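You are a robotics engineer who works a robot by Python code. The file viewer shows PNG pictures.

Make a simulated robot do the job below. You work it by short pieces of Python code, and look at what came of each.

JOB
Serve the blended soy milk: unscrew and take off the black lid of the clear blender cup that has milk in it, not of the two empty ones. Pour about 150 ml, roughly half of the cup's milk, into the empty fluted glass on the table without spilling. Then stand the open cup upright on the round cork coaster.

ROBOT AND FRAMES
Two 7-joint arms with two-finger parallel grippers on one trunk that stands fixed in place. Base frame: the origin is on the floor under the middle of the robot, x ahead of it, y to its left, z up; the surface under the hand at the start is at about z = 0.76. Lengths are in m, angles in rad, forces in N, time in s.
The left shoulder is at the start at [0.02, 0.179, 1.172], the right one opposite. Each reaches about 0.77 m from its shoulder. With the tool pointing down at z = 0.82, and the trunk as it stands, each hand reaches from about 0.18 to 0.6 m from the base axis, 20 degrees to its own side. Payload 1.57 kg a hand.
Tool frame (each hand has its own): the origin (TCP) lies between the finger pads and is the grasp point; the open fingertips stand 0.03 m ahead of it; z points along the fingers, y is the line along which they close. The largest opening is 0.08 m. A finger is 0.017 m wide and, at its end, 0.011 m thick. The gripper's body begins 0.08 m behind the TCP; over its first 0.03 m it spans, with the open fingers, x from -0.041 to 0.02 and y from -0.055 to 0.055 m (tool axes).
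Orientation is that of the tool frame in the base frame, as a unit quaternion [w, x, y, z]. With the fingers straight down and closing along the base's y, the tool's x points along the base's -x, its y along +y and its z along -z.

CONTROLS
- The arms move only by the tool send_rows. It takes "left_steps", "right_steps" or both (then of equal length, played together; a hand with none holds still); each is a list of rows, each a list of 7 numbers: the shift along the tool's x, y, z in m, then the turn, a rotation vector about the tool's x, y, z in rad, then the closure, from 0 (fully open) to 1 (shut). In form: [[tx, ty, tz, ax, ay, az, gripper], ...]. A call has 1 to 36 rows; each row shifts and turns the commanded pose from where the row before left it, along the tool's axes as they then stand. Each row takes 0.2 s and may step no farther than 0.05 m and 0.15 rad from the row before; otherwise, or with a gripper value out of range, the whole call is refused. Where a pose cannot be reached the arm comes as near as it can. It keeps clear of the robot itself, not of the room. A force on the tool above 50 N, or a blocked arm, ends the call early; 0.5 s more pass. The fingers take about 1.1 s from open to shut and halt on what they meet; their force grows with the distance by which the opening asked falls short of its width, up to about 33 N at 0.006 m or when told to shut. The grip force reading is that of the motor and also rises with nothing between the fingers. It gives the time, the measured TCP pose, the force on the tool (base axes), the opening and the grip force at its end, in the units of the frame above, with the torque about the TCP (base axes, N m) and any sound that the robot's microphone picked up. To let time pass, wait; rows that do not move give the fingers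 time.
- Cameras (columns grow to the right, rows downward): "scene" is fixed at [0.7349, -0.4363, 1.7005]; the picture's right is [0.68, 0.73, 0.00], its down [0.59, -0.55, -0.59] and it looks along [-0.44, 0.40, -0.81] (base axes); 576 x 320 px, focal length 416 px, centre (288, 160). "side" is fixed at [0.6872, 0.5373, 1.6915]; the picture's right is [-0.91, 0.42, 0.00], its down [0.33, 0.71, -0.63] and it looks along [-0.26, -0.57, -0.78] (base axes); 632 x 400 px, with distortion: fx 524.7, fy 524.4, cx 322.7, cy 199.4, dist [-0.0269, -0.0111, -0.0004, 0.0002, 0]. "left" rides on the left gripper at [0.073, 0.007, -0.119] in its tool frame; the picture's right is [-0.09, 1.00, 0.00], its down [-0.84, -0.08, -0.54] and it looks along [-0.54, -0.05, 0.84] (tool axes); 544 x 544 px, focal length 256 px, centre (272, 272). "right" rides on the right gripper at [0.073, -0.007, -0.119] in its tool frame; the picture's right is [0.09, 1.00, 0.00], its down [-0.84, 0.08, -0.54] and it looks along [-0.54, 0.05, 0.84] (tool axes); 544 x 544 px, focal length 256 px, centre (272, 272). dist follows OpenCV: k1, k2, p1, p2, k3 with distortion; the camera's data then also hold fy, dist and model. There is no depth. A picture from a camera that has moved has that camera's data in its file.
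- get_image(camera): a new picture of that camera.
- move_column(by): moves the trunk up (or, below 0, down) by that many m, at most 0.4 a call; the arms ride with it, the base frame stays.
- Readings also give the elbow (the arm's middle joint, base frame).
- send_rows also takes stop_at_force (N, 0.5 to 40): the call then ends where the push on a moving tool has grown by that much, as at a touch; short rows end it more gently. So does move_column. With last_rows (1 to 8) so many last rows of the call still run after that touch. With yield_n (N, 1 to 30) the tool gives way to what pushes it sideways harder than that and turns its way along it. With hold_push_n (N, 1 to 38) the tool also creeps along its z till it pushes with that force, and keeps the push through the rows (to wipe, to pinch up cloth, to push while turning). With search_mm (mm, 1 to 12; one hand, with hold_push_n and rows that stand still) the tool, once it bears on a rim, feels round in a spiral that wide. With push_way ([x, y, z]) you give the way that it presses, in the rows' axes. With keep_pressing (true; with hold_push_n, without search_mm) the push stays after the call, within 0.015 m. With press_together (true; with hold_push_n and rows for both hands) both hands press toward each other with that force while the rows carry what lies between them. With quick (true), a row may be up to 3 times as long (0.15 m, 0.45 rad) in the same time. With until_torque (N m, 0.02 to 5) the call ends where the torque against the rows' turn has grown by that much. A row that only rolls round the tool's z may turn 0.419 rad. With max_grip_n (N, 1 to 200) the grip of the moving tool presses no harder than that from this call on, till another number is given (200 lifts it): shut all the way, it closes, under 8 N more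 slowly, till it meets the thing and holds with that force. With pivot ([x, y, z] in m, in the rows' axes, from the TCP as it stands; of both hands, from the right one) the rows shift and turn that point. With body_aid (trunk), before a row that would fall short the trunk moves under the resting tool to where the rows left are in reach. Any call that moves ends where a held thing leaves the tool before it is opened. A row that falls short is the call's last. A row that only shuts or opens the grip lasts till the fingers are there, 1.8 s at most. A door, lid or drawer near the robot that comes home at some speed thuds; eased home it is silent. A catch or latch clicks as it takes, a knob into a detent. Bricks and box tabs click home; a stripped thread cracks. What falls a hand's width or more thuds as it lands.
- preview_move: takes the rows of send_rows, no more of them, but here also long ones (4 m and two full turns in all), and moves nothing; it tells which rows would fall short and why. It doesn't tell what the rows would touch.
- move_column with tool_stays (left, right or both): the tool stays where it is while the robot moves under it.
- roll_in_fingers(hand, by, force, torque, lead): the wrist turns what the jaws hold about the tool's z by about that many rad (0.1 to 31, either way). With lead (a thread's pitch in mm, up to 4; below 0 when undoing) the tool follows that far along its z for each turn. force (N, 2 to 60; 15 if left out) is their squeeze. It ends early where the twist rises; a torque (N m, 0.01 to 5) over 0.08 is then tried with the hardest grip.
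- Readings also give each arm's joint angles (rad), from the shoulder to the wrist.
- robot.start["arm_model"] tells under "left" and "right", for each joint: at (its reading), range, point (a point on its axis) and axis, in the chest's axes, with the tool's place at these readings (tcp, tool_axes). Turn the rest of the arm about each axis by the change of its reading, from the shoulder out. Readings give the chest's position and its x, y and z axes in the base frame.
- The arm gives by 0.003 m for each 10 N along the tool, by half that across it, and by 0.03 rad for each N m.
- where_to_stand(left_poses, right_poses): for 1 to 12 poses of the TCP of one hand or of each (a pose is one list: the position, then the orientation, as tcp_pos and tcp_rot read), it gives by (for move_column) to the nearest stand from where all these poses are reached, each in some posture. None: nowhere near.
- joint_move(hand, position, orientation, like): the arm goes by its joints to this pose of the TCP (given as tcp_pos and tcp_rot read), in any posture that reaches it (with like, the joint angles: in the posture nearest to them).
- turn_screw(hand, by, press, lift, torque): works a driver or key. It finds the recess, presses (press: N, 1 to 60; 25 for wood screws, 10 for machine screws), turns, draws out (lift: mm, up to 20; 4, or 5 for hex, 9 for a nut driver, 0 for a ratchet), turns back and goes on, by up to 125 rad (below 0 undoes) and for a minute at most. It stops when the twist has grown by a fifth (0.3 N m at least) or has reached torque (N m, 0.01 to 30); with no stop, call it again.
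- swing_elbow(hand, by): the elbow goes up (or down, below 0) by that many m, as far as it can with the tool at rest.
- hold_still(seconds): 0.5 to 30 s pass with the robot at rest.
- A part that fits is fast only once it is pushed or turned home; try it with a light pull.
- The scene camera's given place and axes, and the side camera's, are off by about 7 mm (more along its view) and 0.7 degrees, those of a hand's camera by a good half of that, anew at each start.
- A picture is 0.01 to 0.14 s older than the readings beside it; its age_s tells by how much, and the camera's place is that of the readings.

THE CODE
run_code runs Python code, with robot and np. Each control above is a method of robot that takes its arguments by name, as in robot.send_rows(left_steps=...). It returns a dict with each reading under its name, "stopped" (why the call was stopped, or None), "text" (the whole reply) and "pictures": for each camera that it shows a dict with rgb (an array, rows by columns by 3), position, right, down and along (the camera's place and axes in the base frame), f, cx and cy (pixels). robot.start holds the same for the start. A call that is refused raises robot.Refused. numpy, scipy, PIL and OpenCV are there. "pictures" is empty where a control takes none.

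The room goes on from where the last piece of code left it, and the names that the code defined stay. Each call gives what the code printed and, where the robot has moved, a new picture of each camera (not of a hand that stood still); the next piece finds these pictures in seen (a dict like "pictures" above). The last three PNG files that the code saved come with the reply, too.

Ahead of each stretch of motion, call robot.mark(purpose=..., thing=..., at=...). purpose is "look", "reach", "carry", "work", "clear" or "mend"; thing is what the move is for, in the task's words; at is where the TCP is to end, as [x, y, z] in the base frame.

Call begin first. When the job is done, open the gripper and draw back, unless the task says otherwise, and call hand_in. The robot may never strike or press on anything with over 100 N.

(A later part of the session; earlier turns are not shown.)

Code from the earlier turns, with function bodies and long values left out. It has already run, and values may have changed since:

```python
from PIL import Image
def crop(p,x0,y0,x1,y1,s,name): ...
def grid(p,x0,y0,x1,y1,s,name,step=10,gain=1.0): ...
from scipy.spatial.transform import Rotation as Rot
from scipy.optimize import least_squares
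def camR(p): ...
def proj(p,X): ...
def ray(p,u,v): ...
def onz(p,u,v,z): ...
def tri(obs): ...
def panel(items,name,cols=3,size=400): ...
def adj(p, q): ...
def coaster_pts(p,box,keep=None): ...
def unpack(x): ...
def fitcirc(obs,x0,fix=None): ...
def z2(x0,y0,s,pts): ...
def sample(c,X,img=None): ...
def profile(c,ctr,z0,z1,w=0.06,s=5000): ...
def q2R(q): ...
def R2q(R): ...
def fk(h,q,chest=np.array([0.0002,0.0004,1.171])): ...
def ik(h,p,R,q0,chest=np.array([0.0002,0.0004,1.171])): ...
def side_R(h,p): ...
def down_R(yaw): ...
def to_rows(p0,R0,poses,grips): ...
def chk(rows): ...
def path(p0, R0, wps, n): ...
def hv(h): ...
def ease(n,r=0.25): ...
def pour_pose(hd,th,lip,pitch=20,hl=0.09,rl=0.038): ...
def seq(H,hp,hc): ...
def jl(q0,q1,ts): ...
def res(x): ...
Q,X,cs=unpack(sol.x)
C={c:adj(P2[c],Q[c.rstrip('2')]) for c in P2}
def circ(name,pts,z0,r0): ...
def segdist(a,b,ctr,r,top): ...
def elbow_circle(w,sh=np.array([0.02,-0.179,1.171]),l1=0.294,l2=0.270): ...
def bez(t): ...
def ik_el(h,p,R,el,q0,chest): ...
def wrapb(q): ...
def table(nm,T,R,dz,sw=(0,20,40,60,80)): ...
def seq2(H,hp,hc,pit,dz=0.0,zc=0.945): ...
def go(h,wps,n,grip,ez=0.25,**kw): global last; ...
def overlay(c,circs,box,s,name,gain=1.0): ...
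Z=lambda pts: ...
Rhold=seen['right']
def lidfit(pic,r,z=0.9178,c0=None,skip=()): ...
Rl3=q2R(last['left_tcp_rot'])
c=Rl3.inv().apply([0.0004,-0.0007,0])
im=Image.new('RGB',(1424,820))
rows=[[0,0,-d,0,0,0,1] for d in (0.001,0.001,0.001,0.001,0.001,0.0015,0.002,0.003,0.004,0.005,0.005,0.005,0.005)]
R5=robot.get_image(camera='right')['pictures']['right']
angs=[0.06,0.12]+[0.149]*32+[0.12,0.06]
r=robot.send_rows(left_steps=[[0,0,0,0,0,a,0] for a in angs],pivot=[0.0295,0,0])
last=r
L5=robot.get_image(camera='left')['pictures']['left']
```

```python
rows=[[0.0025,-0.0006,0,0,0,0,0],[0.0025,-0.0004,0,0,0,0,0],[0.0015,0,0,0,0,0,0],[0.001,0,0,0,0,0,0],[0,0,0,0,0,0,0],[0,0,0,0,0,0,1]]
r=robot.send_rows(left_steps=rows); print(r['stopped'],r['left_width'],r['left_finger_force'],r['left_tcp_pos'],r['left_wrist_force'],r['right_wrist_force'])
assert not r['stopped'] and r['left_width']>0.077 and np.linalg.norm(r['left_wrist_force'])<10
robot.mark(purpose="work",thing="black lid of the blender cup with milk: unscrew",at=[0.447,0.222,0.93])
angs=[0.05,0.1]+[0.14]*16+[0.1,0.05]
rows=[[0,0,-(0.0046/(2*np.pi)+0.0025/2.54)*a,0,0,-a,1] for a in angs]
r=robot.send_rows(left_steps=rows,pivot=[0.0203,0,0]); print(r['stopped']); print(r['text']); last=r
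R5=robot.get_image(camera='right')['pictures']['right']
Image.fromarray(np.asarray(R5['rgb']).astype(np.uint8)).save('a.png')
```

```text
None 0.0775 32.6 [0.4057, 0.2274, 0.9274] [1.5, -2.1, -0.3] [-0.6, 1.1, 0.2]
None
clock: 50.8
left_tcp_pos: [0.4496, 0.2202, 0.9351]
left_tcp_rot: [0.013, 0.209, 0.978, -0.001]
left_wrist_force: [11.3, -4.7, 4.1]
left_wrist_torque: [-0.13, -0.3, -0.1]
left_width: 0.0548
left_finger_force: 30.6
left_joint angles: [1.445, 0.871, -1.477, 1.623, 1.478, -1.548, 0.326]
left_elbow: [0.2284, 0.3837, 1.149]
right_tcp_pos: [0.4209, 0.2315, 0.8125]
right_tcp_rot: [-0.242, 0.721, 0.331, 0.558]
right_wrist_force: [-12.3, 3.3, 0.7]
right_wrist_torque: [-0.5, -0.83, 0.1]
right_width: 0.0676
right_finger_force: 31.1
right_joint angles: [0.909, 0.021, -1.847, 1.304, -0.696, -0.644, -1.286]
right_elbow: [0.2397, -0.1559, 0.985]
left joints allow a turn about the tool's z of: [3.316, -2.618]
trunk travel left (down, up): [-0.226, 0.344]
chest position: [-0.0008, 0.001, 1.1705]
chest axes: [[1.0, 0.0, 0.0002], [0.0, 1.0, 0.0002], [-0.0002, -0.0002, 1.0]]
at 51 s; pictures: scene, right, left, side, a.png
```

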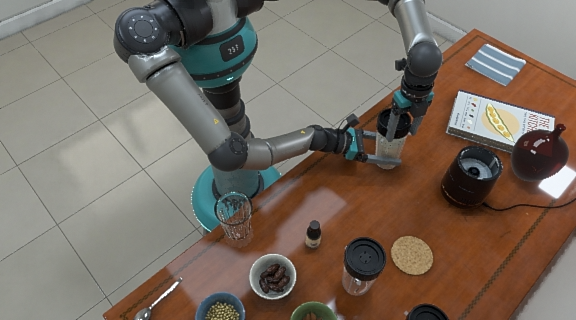

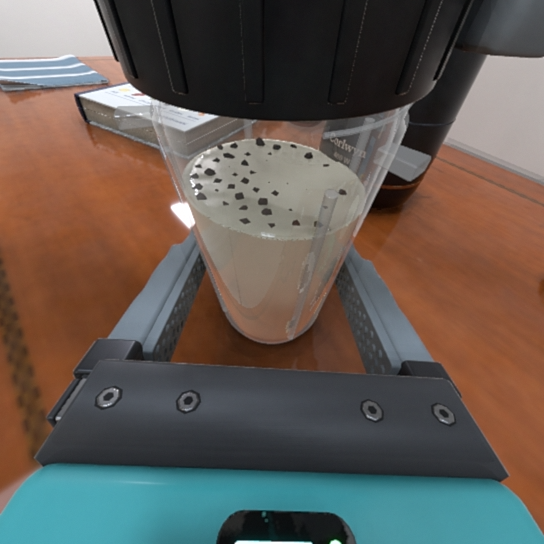

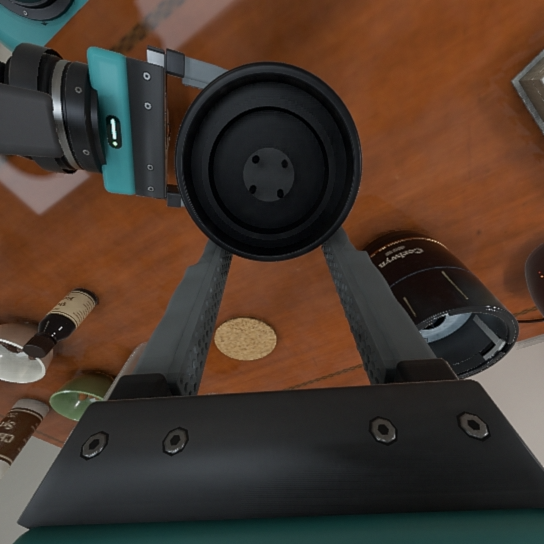

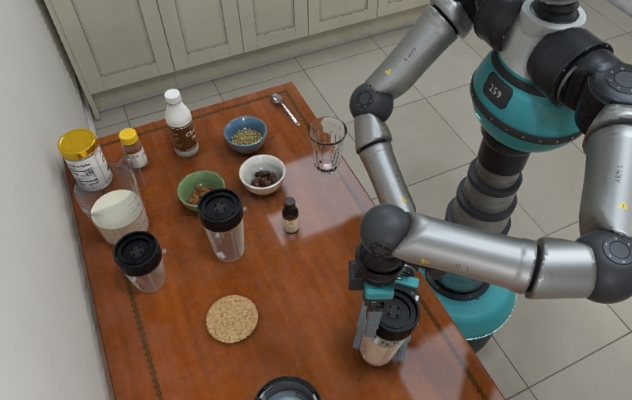

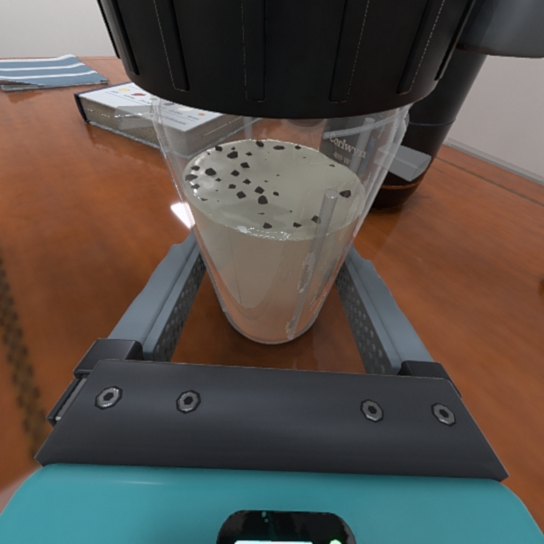

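```python
Ls=seen['left']; Rs=seen['right']
print(lidfit(Ls,last,z=0.929,c0=[0.4135,0.2363]))
print(lidfit(Ls,last,z=0.925,c0=[0.4135,0.2363]))
grid(Ls,150,40,390,290,4,'a.png',gain=1.8)
im=Image.new('RGB',(1320,1000)); im.paste(grid(seen['side'],345,270,435,375,7,None,gain=1.6),(0,0)); im.paste(grid(seen['scene'],355,90,440,180,8,None,gain=1.6),(640,0)); im.save('b.png')
grid(Rs,80,0,500,360,3,'c.png',gain=1.4,step=20)
```

```text
(array([0.4138, 0.2351]), np.float64(0.03970384603586423), array([ 0.0389, -0.001 ,  0.0051]))
(array([0.4147, 0.2346]), np.float64(0.0410894739436283), array([ 0.038 , -0.0011,  0.0091]))
at 51 s; pictures: a.png, b.png, c.png
```

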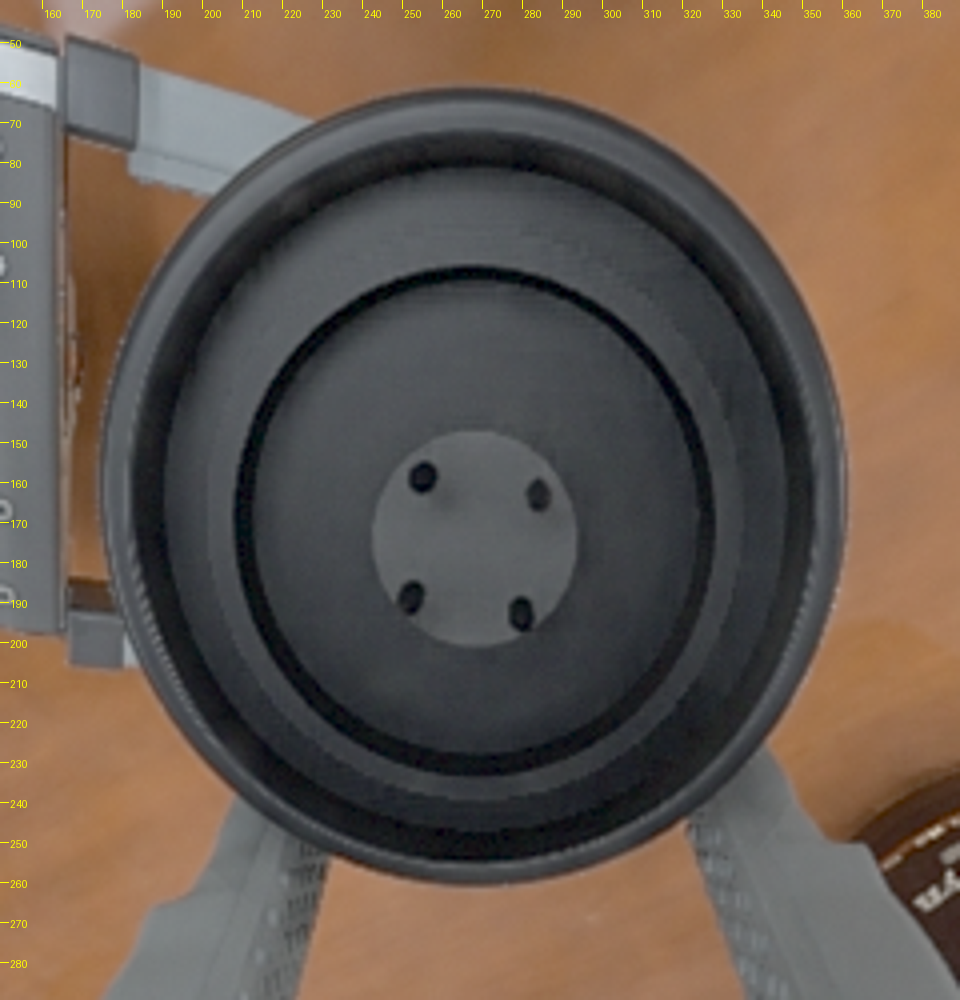

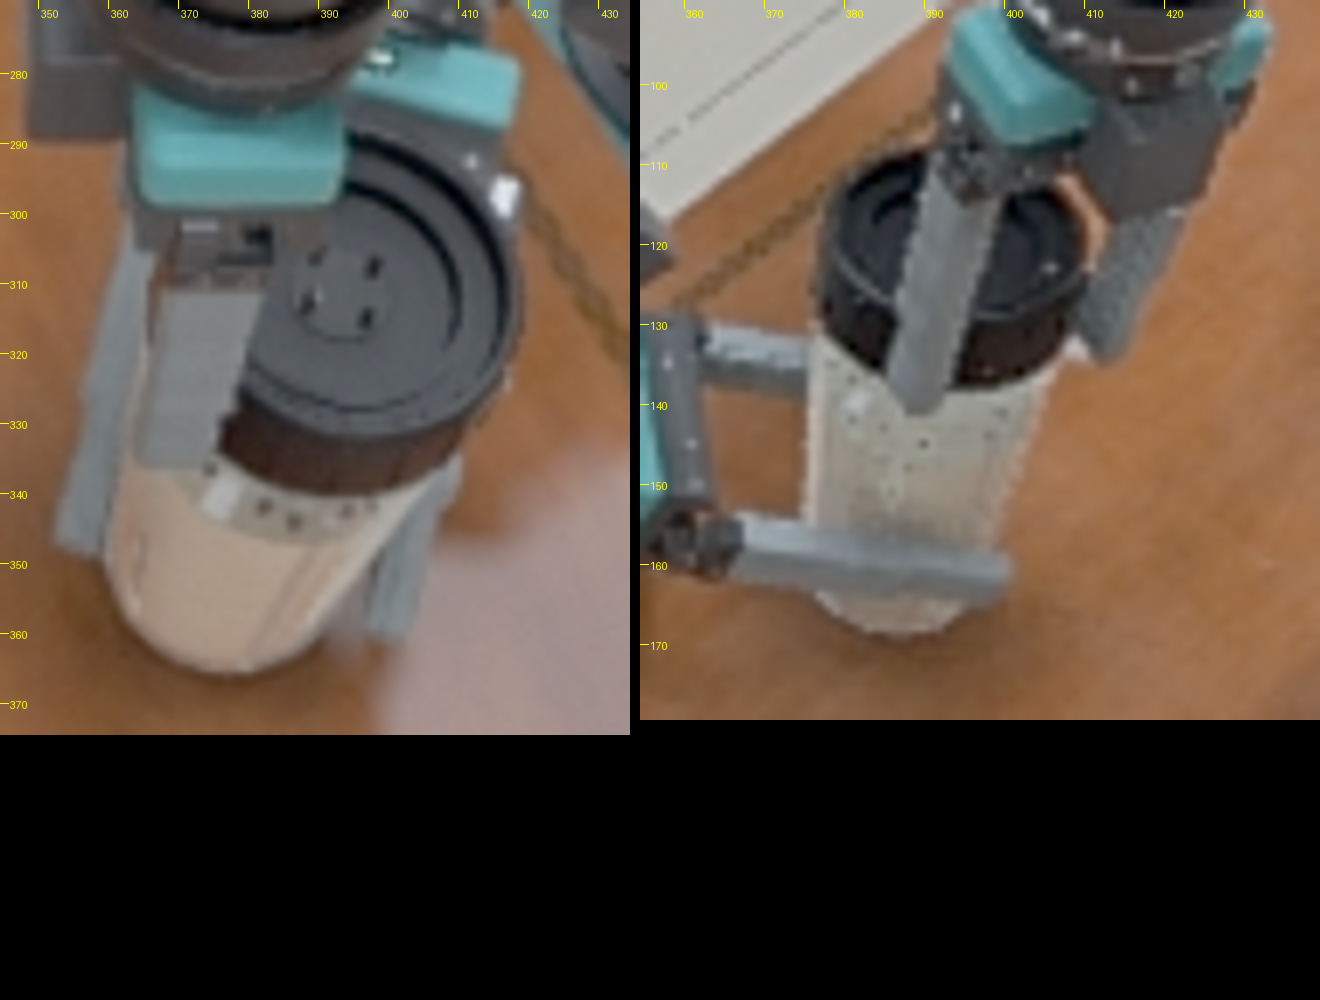

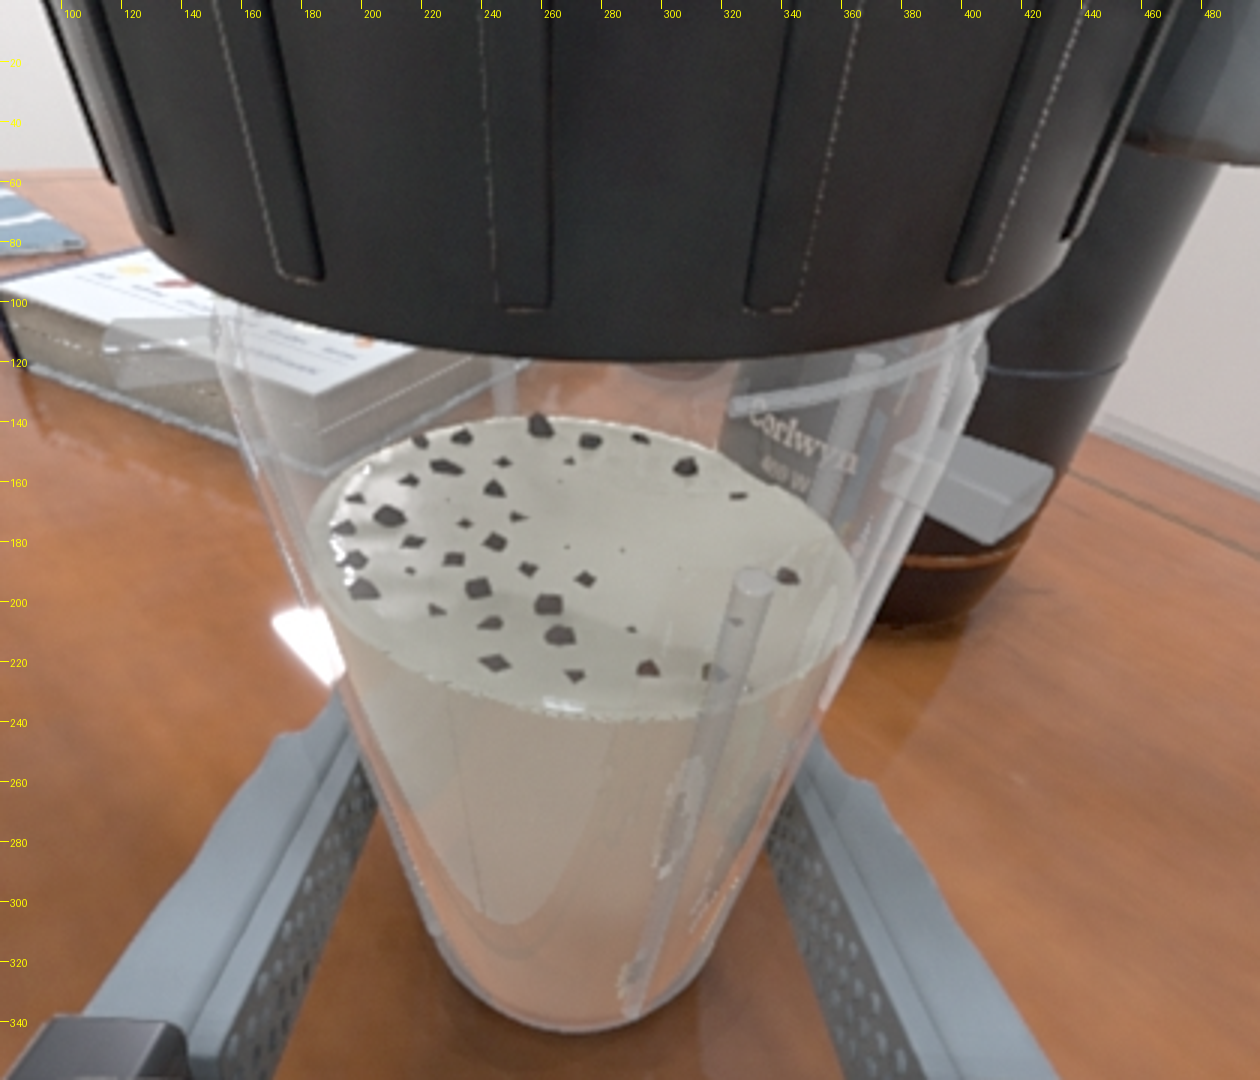

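```python
robot.mark(purpose="mend",thing="black lid that slipped in the fingers: ease the push off the cup",at=[0.453,0.2185,0.934])
cs_=[0.35,0.30,0.25,0.20,0.15,0.10,0.05,0.0]
rows=[[-0.0006,0,0,0,0,0,c] for c in cs_]+[[0,0,0,0,0,0,0]]*2
r=robot.send_rows(left_steps=rows); print(r['stopped']); print(r['text']); last=r
Ls=robot.get_image(camera='left')['pictures']['left']; Rs=robot.get_image(camera='right')['pictures']['right']
print(lidfit(Ls,last,z=0.925,c0=[0.422,0.231]))
grid(Ls,150,40,390,290,4,'a.png',gain=1.8)
grid(Rs,80,0,500,360,3,'c.png',gain=1.4,step=20)
```

```text
None
clock: 54.3
left_tcp_pos: [0.4491, 0.2201, 0.9299]
left_tcp_rot: [0.002, 0.209, 0.978, 0.002]
left_wrist_force: [0.1, 0.6, 0.4]
left_mean force: [-0.15, 0.25, -0.18]
left_wrist_torque: [-0.03, -0.03, 0.02]
left_width: 0.0802
left_finger_force: 0.0
left_joint angles: [1.438, 0.855, -1.478, 1.6, 1.482, -1.562, 0.318]
left_elbow: [0.2324, 0.3832, 1.1462]
right_tcp_pos: [0.4268, 0.2289, 0.8112]
right_tcp_rot: [-0.244, 0.73, 0.316, 0.555]
right_wrist_force: [-0.5, -0.8, 0.5]
right_mean force: [-0.61, -0.26, -0.11]
right_wrist_torque: [-0.03, 0.09, 0.0]
right_width: 0.0676
right_finger_force: 31.3
right_joint angles: [0.911, 0.024, -1.834, 1.293, -0.684, -0.634, -1.267]
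right_elbow: [0.2462, -0.1583, 0.9866]
left joints allow a turn about the tool's z of: [3.316, -2.618]
trunk travel left (down, up): [-0.223, 0.347]
chest position: [-0.0005, 0.0012, 1.1705]
chest axes: [[1.0, 0.0, -0.0001], [0.0, 1.0, 0.0], [0.0001, 0.0, 1.0]]
(array([0.4231, 0.231 ]), np.float64(0.04058700514238032), array([ 0.0282, -0.0007,  0.0048]))
at 55 s; pictures: scene, right, left, side, a.png, c.png
```

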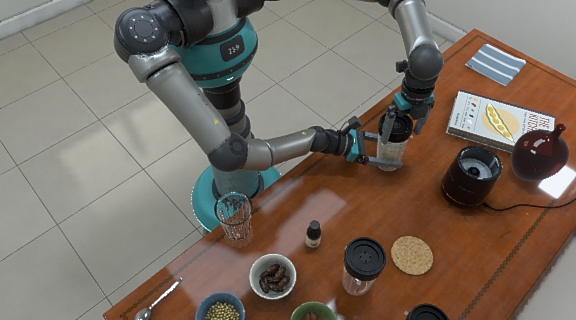

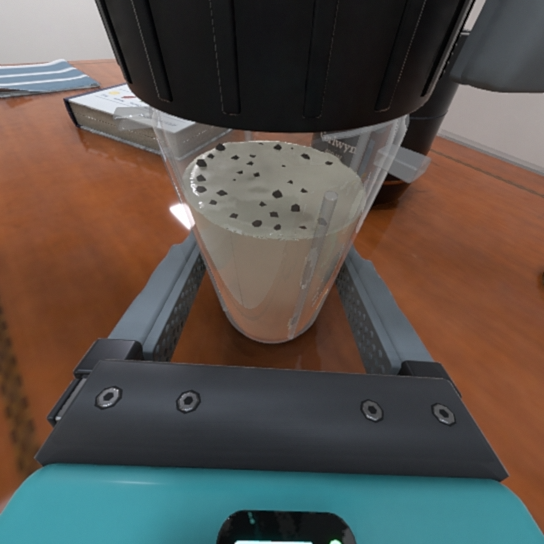

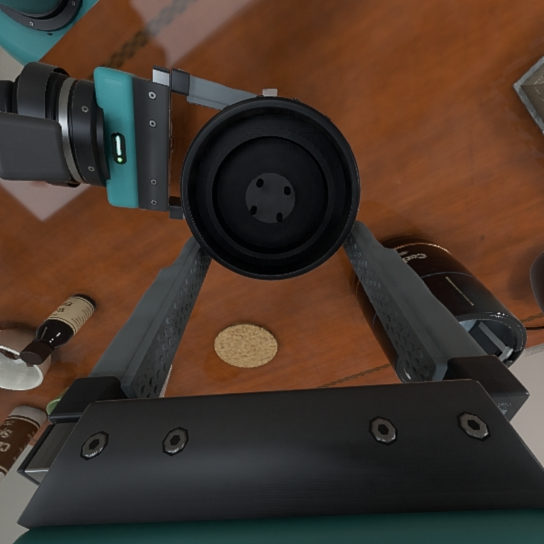

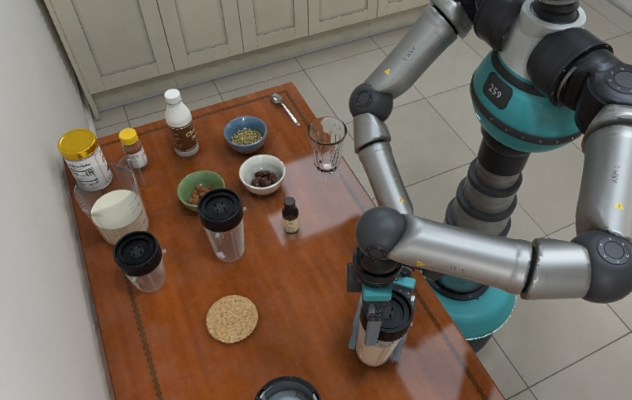

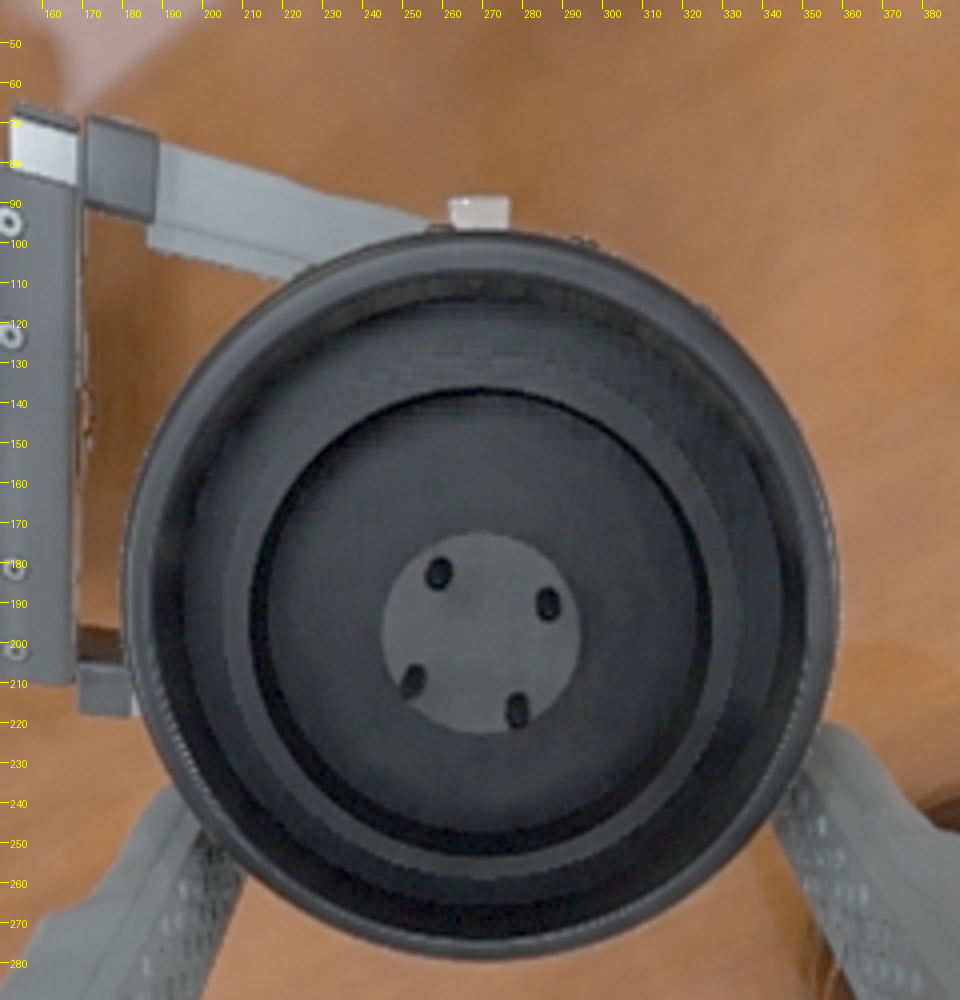

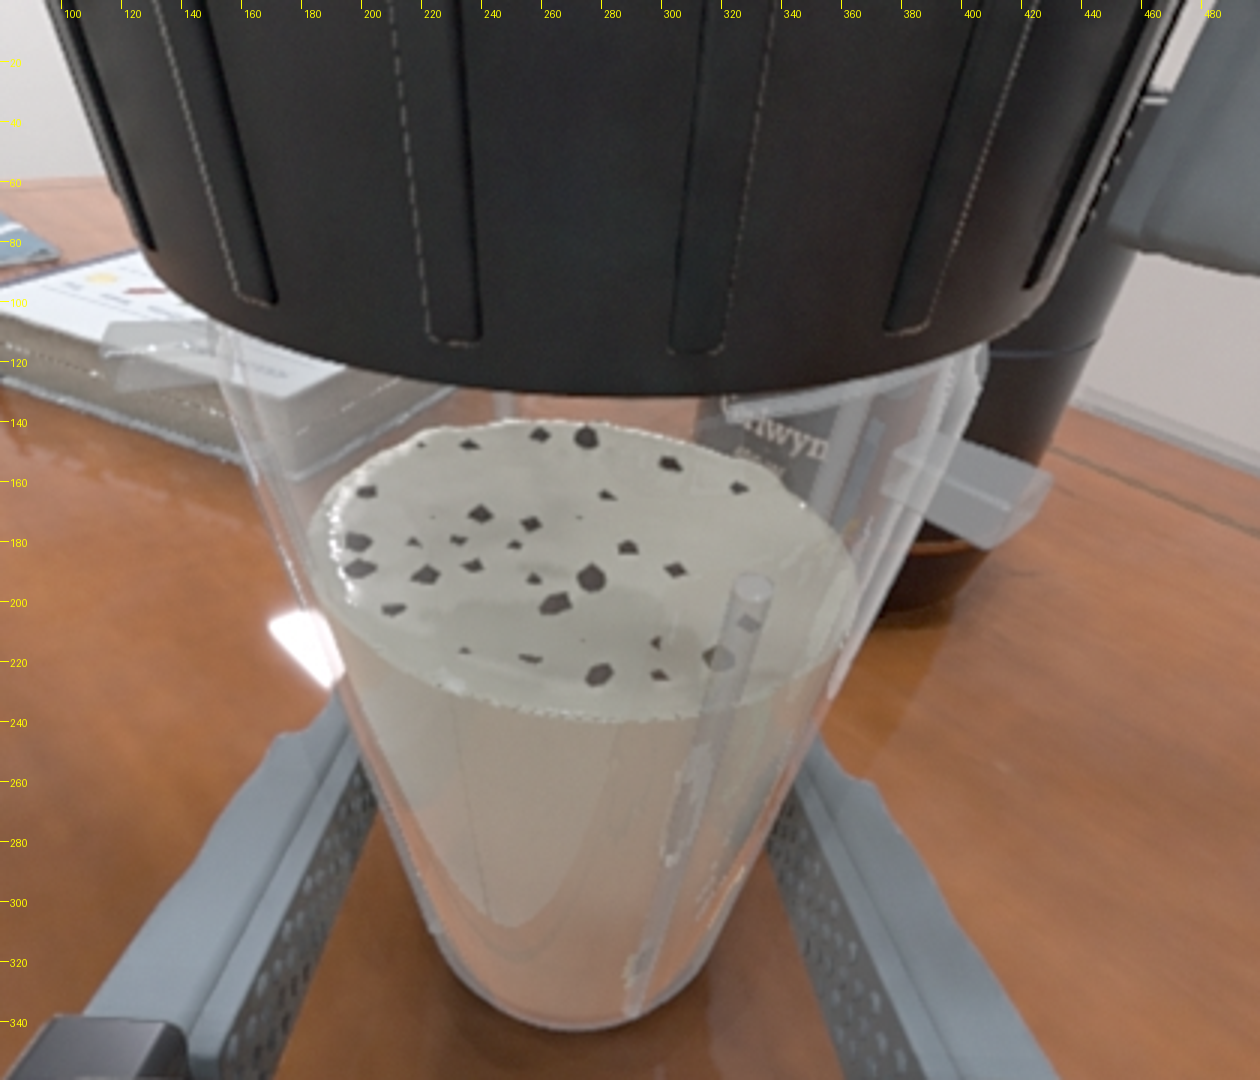

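```python
Rnow=seen['right']; Lnow=seen['left']
grid(Rhold,80,0,500,360,3,'a.png',gain=1.4,step=20)
# lid pose from the left camera: rim circle, inner ring, disc
cL=adj(Lnow,Q['left'])
def circ3(ctr,n,r,N=361):
    n=n/np.linalg.norm(n); a=np.cross(n,[0,1,0]); a/=np.linalg.norm(a); b=np.cross(n,a); th=np.linspace(0,2*np.pi,N)
    return ctr+r*(np.outer(np.cos(th),a)+np.outer(np.sin(th),b))
def cdist(c,Xc,pts):
    e=proj(c,Xc); out=[]
    for p in pts:
        d=np.linalg.norm(e-p,axis=1); i=min(d.argmin(),len(e)-2); t=e[i+1]-e[i]; n=np.array([t[1],-t[0]])/np.linalg.norm(t); out.append(n@(p-e[i]))
    return out
Zl=lambda pts:z2(150,40,4,pts)
sets=[(0,0.0406,Zl([(121,590),(840,590),(480,963),(480,229),(228,858),(735,858)])),
(-0.0098,0.0121,Zl([(382,632),(581,632),(481,532),(481,733)])),
(-0.0054,0.0271,Zl([(249,610),(712,610),(481,857),(481,387)])),
(-0.0105,0.0265,Zl([(267,615),(696,615),(481,832),(481,396)])),
(-0.0077,0.0359,Zl([(183,600),(781,600),(481,903),(481,297)]))]
def rl(x):
    n=np.array([x[3],x[4],1]); n/=np.linalg.norm(n); o=[]
    for h,rr,pts in sets: o+=cdist(cL,circ3(x[:3]+h*n,n,rr),pts)
    return np.array(o)
s=least_squares(rl,[0.423,0.231,0.925,0.001,0.001],x_scale=[.001,.001,.001,.02,.02]); print(s.x,np.degrees(s.x[3:]),s.fun.round(1)); lidpose=s.x
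```

```text
[ 0.4226  0.2312  0.9236 -0.0703  0.0263] [-4.0273  1.5067] [ 0.   0.1  0.  -0.3 -0.3 -0.1 -0.2 -0.3 -0.3  0.1 -0.8 -0.6 -0.7 -0.5  0.3  0.3  0.6  0.4  0.3 -0.   0.6  0.9]
at 55 s; pictures: a.png
```

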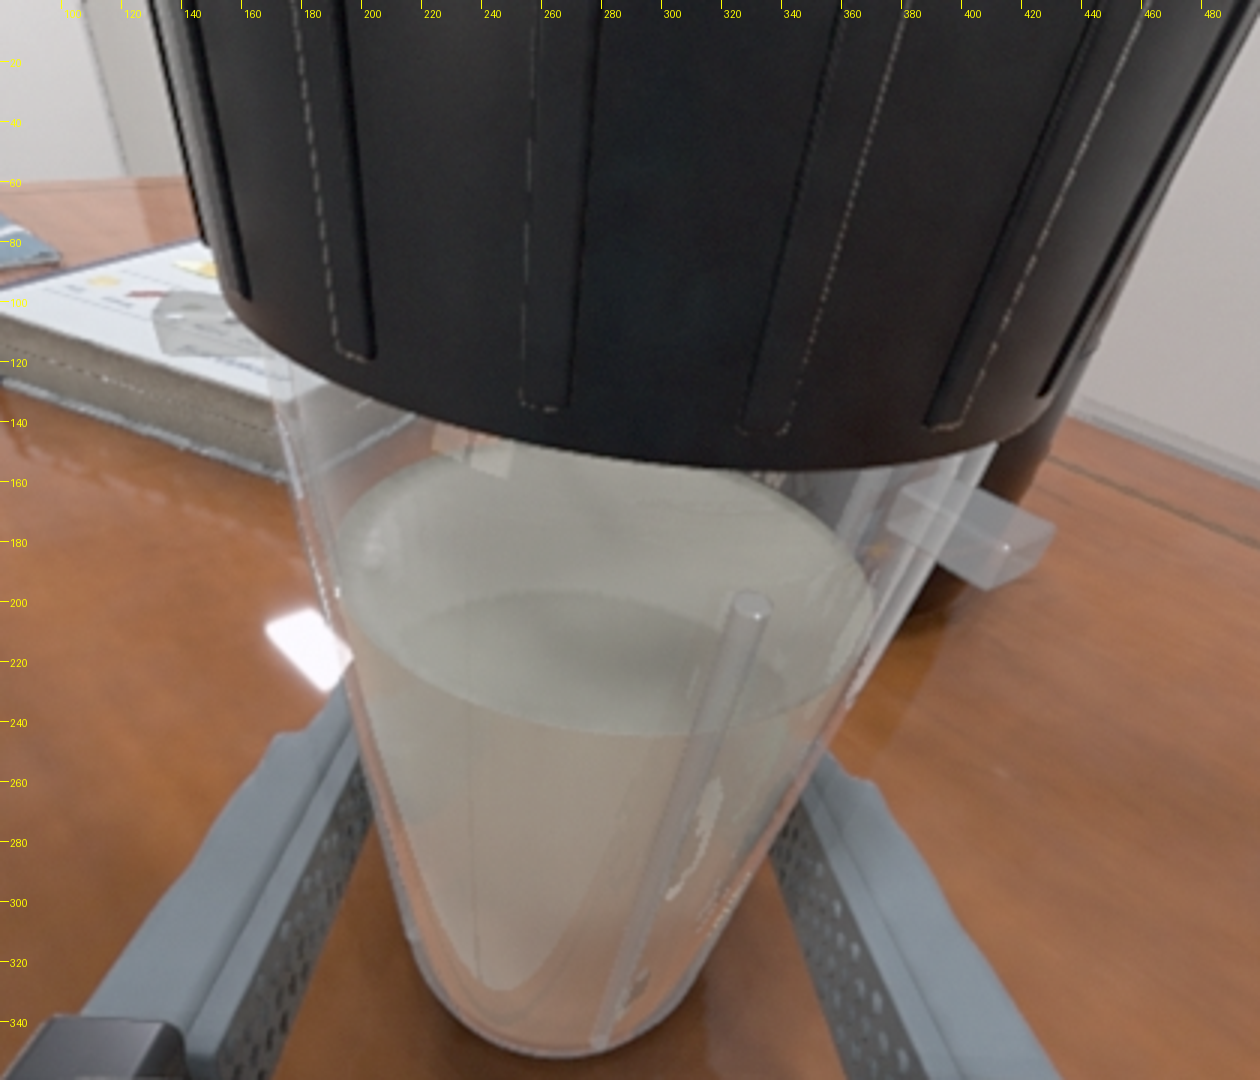

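```python
prof_h=np.array([0.003,0.01,0.032,0.045,0.063,0.075,0.09,0.105,0.12,0.145]); prof_r=np.array([0.0313,0.0326,0.0345,0.0354,0.0364,0.0371,0.0378,0.0383,0.0386,0.0386])
def sil(c,base,n,pts):
    o_=[]
    for u,v in pts:
        o,d=ray(c,u,v); ts=np.linspace(0.02,0.3,1400); Pp=o+np.outer(ts,d)-base; h=Pp@n; rr=np.linalg.norm(Pp-np.outer(h,n),axis=1)
        sd=np.maximum(rr-np.interp(h,prof_h,prof_r),0.0025-h); o_.append(sd.min())
    return np.array(o_)
Zr=lambda pts:z2(80,0,3,pts)
def cupfit(pic,pts,x0,feats=None,model=None):
    c=adj(pic,Q['right'])
    def r(x):
        Rc=Rot.from_rotvec(x[3:]); n=Rc.apply([0,0,1]); o=list(sil(c,x[:3],n,pts)/0.0004)
        if model is not None: o+=list(((proj(c,x[:3]+Rc.apply(model))-np.array(feats))/1.0).ravel())
        else: o+=[x[5]*100,(x[2]-0.761)/0.0003,x[3]/0.005,x[4]/0.005]
        return np.array(o)
    s=least_squares(r,x0,x_scale=[.001]*3+[.02]*3,diff_step=None); return s.x,s.fun.round(1),c
ptsH=Zr([(268,370),(295,480),(345,690),(385,845),(415,965),(470,1030),(560,1059),(650,1030),(705,965),(770,850),(850,705),(930,560),(995,450)])
xH,fH,cH=cupfit(Rhold,ptsH,[0.427,0.2295,0.761,0.001,0.001,0.001]); print(xH,fH)
def oncyl(c,uv,base,n,rr,far=False):
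    o,d=ray(c,*uv); ts=np.linspace(0.02,0.3,5600); Pp=o+np.outer(ts,d)-base; h=Pp@n; r_=np.linalg.norm(Pp-np.outer(h,n),axis=1)
    i=np.where(r_<rr)[0]; return Pp[i[-1] if far else i[0]]
RcH=Rot.from_rotvec(xH[3:]); nH=RcH.apply([0,0,1])
fH_=Zr([(750,605),(600,1042),(985,588),(1055,527)])
model=RcH.inv().apply(np.array([oncyl(cH,fH_[0],xH[:3],nH,0.0385),oncyl(cH,fH_[1],xH[:3],nH,0.0335),oncyl(cH,fH_[2],xH[:3],nH,0.049,True),oncyl(cH,fH_[3],xH[:3],nH,0.049,True)])); print(model)
ptsN=Zr([(232,385),(275,495),(345,690),(395,845),(435,950),(490,1008),(575,1032),(660,1005),(708,955),(768,840),(835,700),(905,560),(975,420)])
xN,fN,cN=cupfit(Rnow,ptsN,[0.433,0.227,0.763,-0.02,-0.06,0.001],Zr([(753,588),(632,1010),(988,548),(1052,480)]),model); print(xN,np.degrees(xN[3:]),fN)
nN=Rot.from_rotvec(xN[3:]).apply([0,0,1]); print(nN,xN[:3]+nN*0.161)
```

```text
[ 0.4281  0.2316  0.761   0.0056 -0.0026 -0.    ] [ 1.3  0.3 -0.6 -1.4  1.3 -0.6 -0.2 -0.3  0.3 -0.8 -0.9  0.1  2.  -0.   0.   1.1 -0.5]
[[-0.0177 -0.0342  0.1125]
 [-0.0157 -0.0296  0.0142]
 [ 0.0309 -0.038   0.0993]
 [ 0.0222 -0.0437  0.1128]]
[ 0.4339  0.2345  0.7622  0.011  -0.0705  0.0674] [ 0.628  -4.0416  3.8607] [ 2.5  0.5 -1.5 -0.1  1.2 -0.2 -0.3 -0.4  0.7 -0.7 -1.8 -0.9  0.4 -0.9  1.8 -2.5  1.1 -1.8 -2.8  0.3 -0.8]
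[-0.0701 -0.0133  0.9975] [0.4226 0.2324 0.9227]
at 55 s; pictures: none, as the robot has not moved
```

```python
xN,fN,cN=cupfit(Rnow,ptsN,[0.433,0.227,0.763,-0.02,-0.06,0.001],Zr([(753,588),(632,1010)]),model[:2]); print(xN,np.degrees(xN[3:]),fN)
nN=Rot.from_rotvec(xN[3:]).apply([0,0,1]); print(nN,xN[:3]+nN*0.161)
print('upright ref',nH, xH[:3])
Rr_=q2R(last['right_tcp_rot']); tr_=np.array(last['right_tcp_pos'])
print('axis in tool',Rr_.inv().apply(nN),'base in tool',Rr_.inv().apply(xN[:3]-tr_))
R0_=q2R([-0.244, 0.727, 0.32, 0.557]); print('was',R0_.inv().apply(nH),R0_.inv().apply(xH[:3]-np.array([0.4272,0.2302,0.8127])))
```

```text
[ 0.4341  0.2344  0.7624  0.0063 -0.0747  0.0891] [ 0.3635 -4.2775  5.1067] [ 1.5 -0.4 -2.  -0.1  1.6  0.1 -0.1 -0.3  0.6 -0.4 -1.1  0.1  1.5  0.5  0.2 -1.1  0.5]
[-0.0742 -0.0097  0.9972] [0.4221 0.2329 0.9229]
upright ref [-0.0026 -0.0056  1.    ] [0.4281 0.2316 0.761 ]
axis in tool [ 0.946  -0.0532 -0.3199] base in tool [-0.0447  0.0018  0.0216]
was [ 0.9638  0.0036 -0.2666] [-0.0495 -0.0004  0.0151]
at 55 s; pictures: none, as the robot has not moved
```

```python
def cur(h,r=None):
    r=r or last; return np.array(r[h+'_tcp_pos']),q2R(r[h+'_tcp_rot'])
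pl,Rl_=cur('left'); pr,Rr_=cur('right')
yl=Rl_.apply([0,1,0]); yl[2]=0; yl/=np.linalg.norm(yl); print(yl)
lidc=np.array([0.4341,0.2308])
TL=np.r_[lidc,0.961]+0.034*yl
n=13
psL=path(pl,Rl_,[(pl+np.array([0.004,-0.001,0.030]),Rl_),(TL+[0,0,0.001],Rl_)],n)
psL=[(pl+np.array([0.004,-0.0015,0.034])*t,Rl_) for t in ease(5,0.4)]
p5=psL[-1][0]; psL+=[(p5+(TL-p5)*t,Rl_) for t in ease(8,0.4)]
gL=[0]*5+list(np.linspace(0,0.69,7)[1:])+[0.69]*2
piv=np.array([0.403,0.2325,0.761]); rv=np.radians([0.3,4.1,0])
psR=[(pr,Rr_)]*5+[(piv+Rot.from_rotvec(rv*t).apply(pr-piv)+[0,0,0.0004*t],Rot.from_rotvec(rv*t)*Rr_) for t in ease(8,0.4)]
rL=to_rows(pl,Rl_,psL,gL); rR=to_rows(pr,Rr_,psR,[1]*n); print(chk(rL),chk(rR))
robot.mark(purpose="mend",thing="stand the cup upright again and take the loose black lid by its rim",at=[float(v) for v in TL])
r=robot.send_rows(left_steps=rL,right_steps=rR); print(r['stopped']); print(r['text']); last=r
Ls=robot.get_image(camera='left')['pictures']['left']
print(lidfit(Ls,last,z=0.9225,c0=lidc))
grid(Ls,110,110,350,320,4,'a.png',gain=1.8)
for uv in ((340,168),(445,115),(465,257)): print('book',onz(C['left'],*uv,0.785))
```

```text
[0.4087 0.9127 0.    ]
(np.float64(0.0103), np.float64(0.0)) (np.float64(0.0007), np.float64(0.0134))
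None
clock: 59.0
left_tcp_pos: [0.4472, 0.262, 0.9603]
left_tcp_rot: [0.002, 0.209, 0.978, 0.001]
left_wrist_force: [-0.9, 0.0, 0.6]
left_wrist_torque: [0.03, -0.01, 0.0]
left_width: 0.0247
left_finger_force: 0.0
left_joint angles: [1.475, 0.942, -1.431, 1.583, 1.513, -1.63, 0.211]
left_elbow: [0.2127, 0.396, 1.1544]
right_tcp_pos: [0.4308, 0.2302, 0.8116]
right_tcp_rot: [-0.255, 0.748, 0.308, 0.53]
right_wrist_force: [-1.1, -0.8, 0.3]
right_wrist_torque: [-0.03, -0.01, 0.03]
right_width: 0.0676
right_finger_force: 31.4
right_joint angles: [0.939, 0.028, -1.834, 1.304, -0.583, -0.602, -1.286]
right_elbow: [0.2507, -0.1626, 0.9913]
left joints allow a turn about the tool's z of: [3.142, -2.793]
right joints allow a turn about the tool's z of: [2.793, -2.443]
trunk travel left (down, up): [-0.223, 0.347]
chest position: [-0.0003, 0.0013, 1.1705]
chest axes: [[1.0, 0.0, -0.0003], [0.0, 1.0, -0.0001], [0.0003, 0.0001, 1.0]]
(array([0.4327, 0.2314]), np.float64(0.041377651862920674), array([ 0.0009, -0.0339,  0.0377]))
book [0.4787 0.4421 0.785 ]
book [0.4158 0.6009 0.785 ]
book [0.6806 0.7106 0.785 ]
at 59 s; pictures: scene, right, left, side, a.png
```

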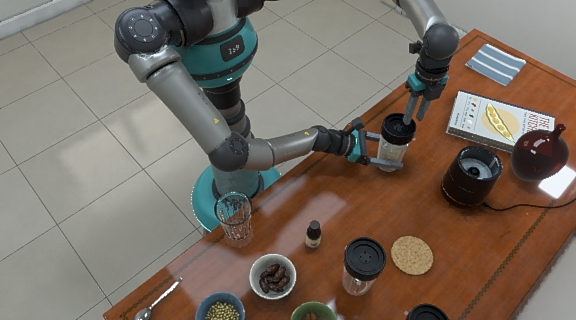

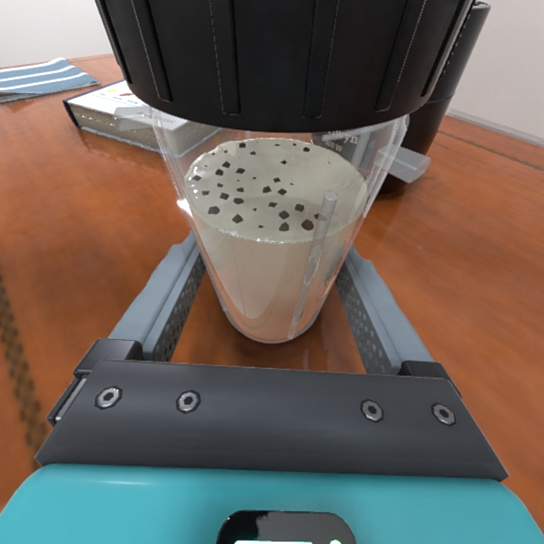

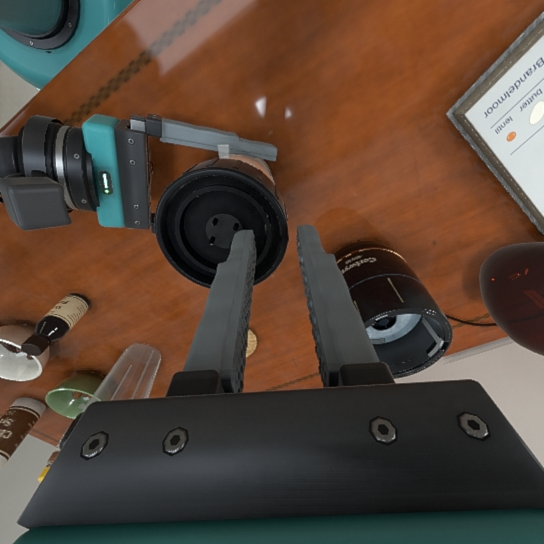

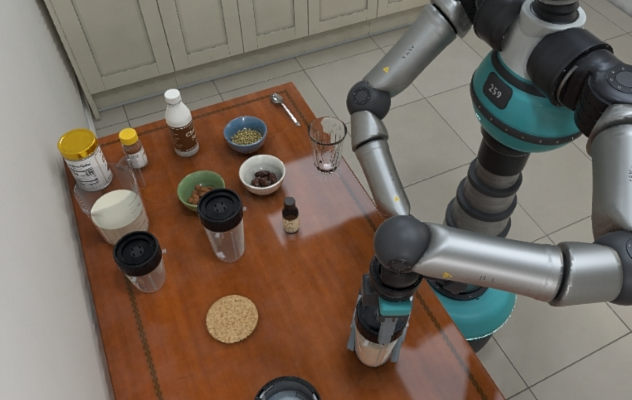

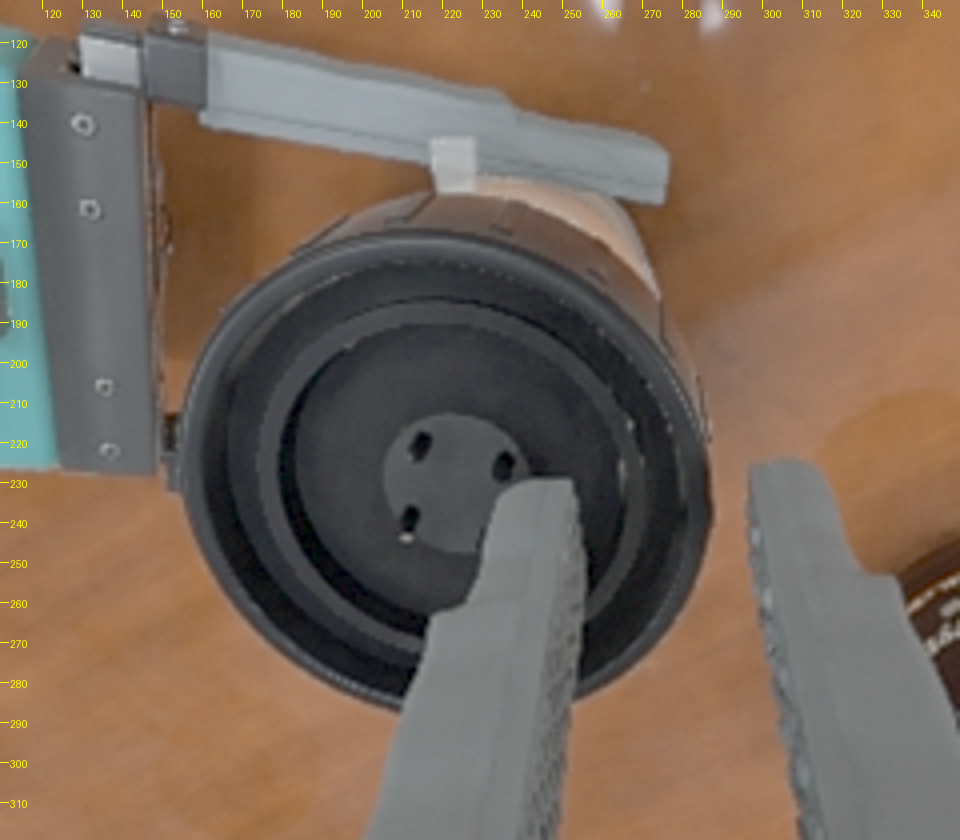

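```python
cL=adj(seen['left'],Q['left'])
Zl=lambda pts:z2(110,110,4,pts)
sets=[(0,0.0406,Zl([(182,470),(440,229),(230,320),(713,505),(260,630),(395,713),(610,678)])),
(-0.0098,0.0121,Zl([(384,478),(452,413),(455,553),(510,437)])),
(-0.0054,0.0271,Zl([(279,470),(440,323),(622,480)])),
(-0.0043,0.0303,Zl([(257,470),(440,298),(642,490)]))]
s=least_squares(rl,[0.433,0.231,0.9225,0.001,0.001],x_scale=[.001,.001,.001,.02,.02]); print(s.x,np.degrees(s.x[3:]),s.fun.round(1))
pl,Rl_=cur('left'); lt=Rl_.inv().apply(s.x[:3]-pl); print('lid top centre in tool',lt)
dy=float(lt[1]+0.0358); dx=float(lt[0]); print(dx,dy)
assert abs(dx)<0.004 and abs(dy)<0.005
rows=[[dx/2,dy/2,0.002,0,0,0,0.69]]*2+[[0,0,0.0015,0,0,0,0.69]]*12
robot.mark(purpose="reach",thing="black lid, by its rim",at=[float(pl[0]),float(pl[1]),0.942])
r=robot.send_rows(left_steps=rows,stop_at_force=3.0); print(r['stopped']); print(r['text']); last=r
Ls=robot.get_image(camera='left')['pictures']['left']
grid(Ls,110,130,350,340,4,'a.png',gain=1.8)
```

```text
[ 0.4326  0.2318  0.9223 -0.0199  0.0515] [-1.1416  2.9533] [ 0.2 -0.2  0.6 -0.9  1.1 -0.2  0.4  0.1  0.3 -0.7  0.2 -0.8  0.4  0.2 -0.6 -0.7  0.3]
lid top centre in tool [ 0.0011 -0.0337  0.0379]
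0.00108453624595969 0.00213213584980098
stopped in row 14 (left hand): the force on the tool changed by as much as was asked; the commanded pose now lies on the row's line, as far along as the tool got
clock: 63.2
left_tcp_pos: [0.4476, 0.2649, 0.9428]
left_tcp_rot: [0.003, 0.209, 0.978, 0.001]
left_wrist_force: [-0.3, 0.1, 1.0]
left_wrist_torque: [-0.01, -0.04, 0.04]
left_width: 0.0247
left_finger_force: 0.0
left_joint angles: [1.436, 0.946, -1.438, 1.574, 1.492, -1.592, 0.201]
left_elbow: [0.2116, 0.3971, 1.1463]
right_tcp_pos: [0.4299, 0.2289, 0.8115]
right_tcp_rot: [-0.255, 0.748, 0.309, 0.53]
right_wrist_force: [-0.2, -0.3, 0.2]
right_wrist_torque: [0.04, 0.02, -0.03]
right_width: 0.0676
right_finger_force: 32.0
right_joint angles: [0.937, 0.024, -1.834, 1.297, -0.585, -0.599, -1.285]
right_elbow: [0.2524, -0.1582, 0.993]
left joints allow a turn about the tool's z of: [3.142, -2.793]
trunk travel left (down, up): [-0.223, 0.347]
chest position: [-0.0004, 0.0013, 1.1705]
chest axes: [[1.0, 0.0, -0.0001], [0.0, 1.0, -0.0001], [0.0001, 0.0001, 1.0]]
stopped in row 14 (left hand): the force on the tool changed by as much as was asked; the commanded pose now lies on the row's line, as far along as the tool got
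at 63 s; pictures: scene, left, side, a.png
```

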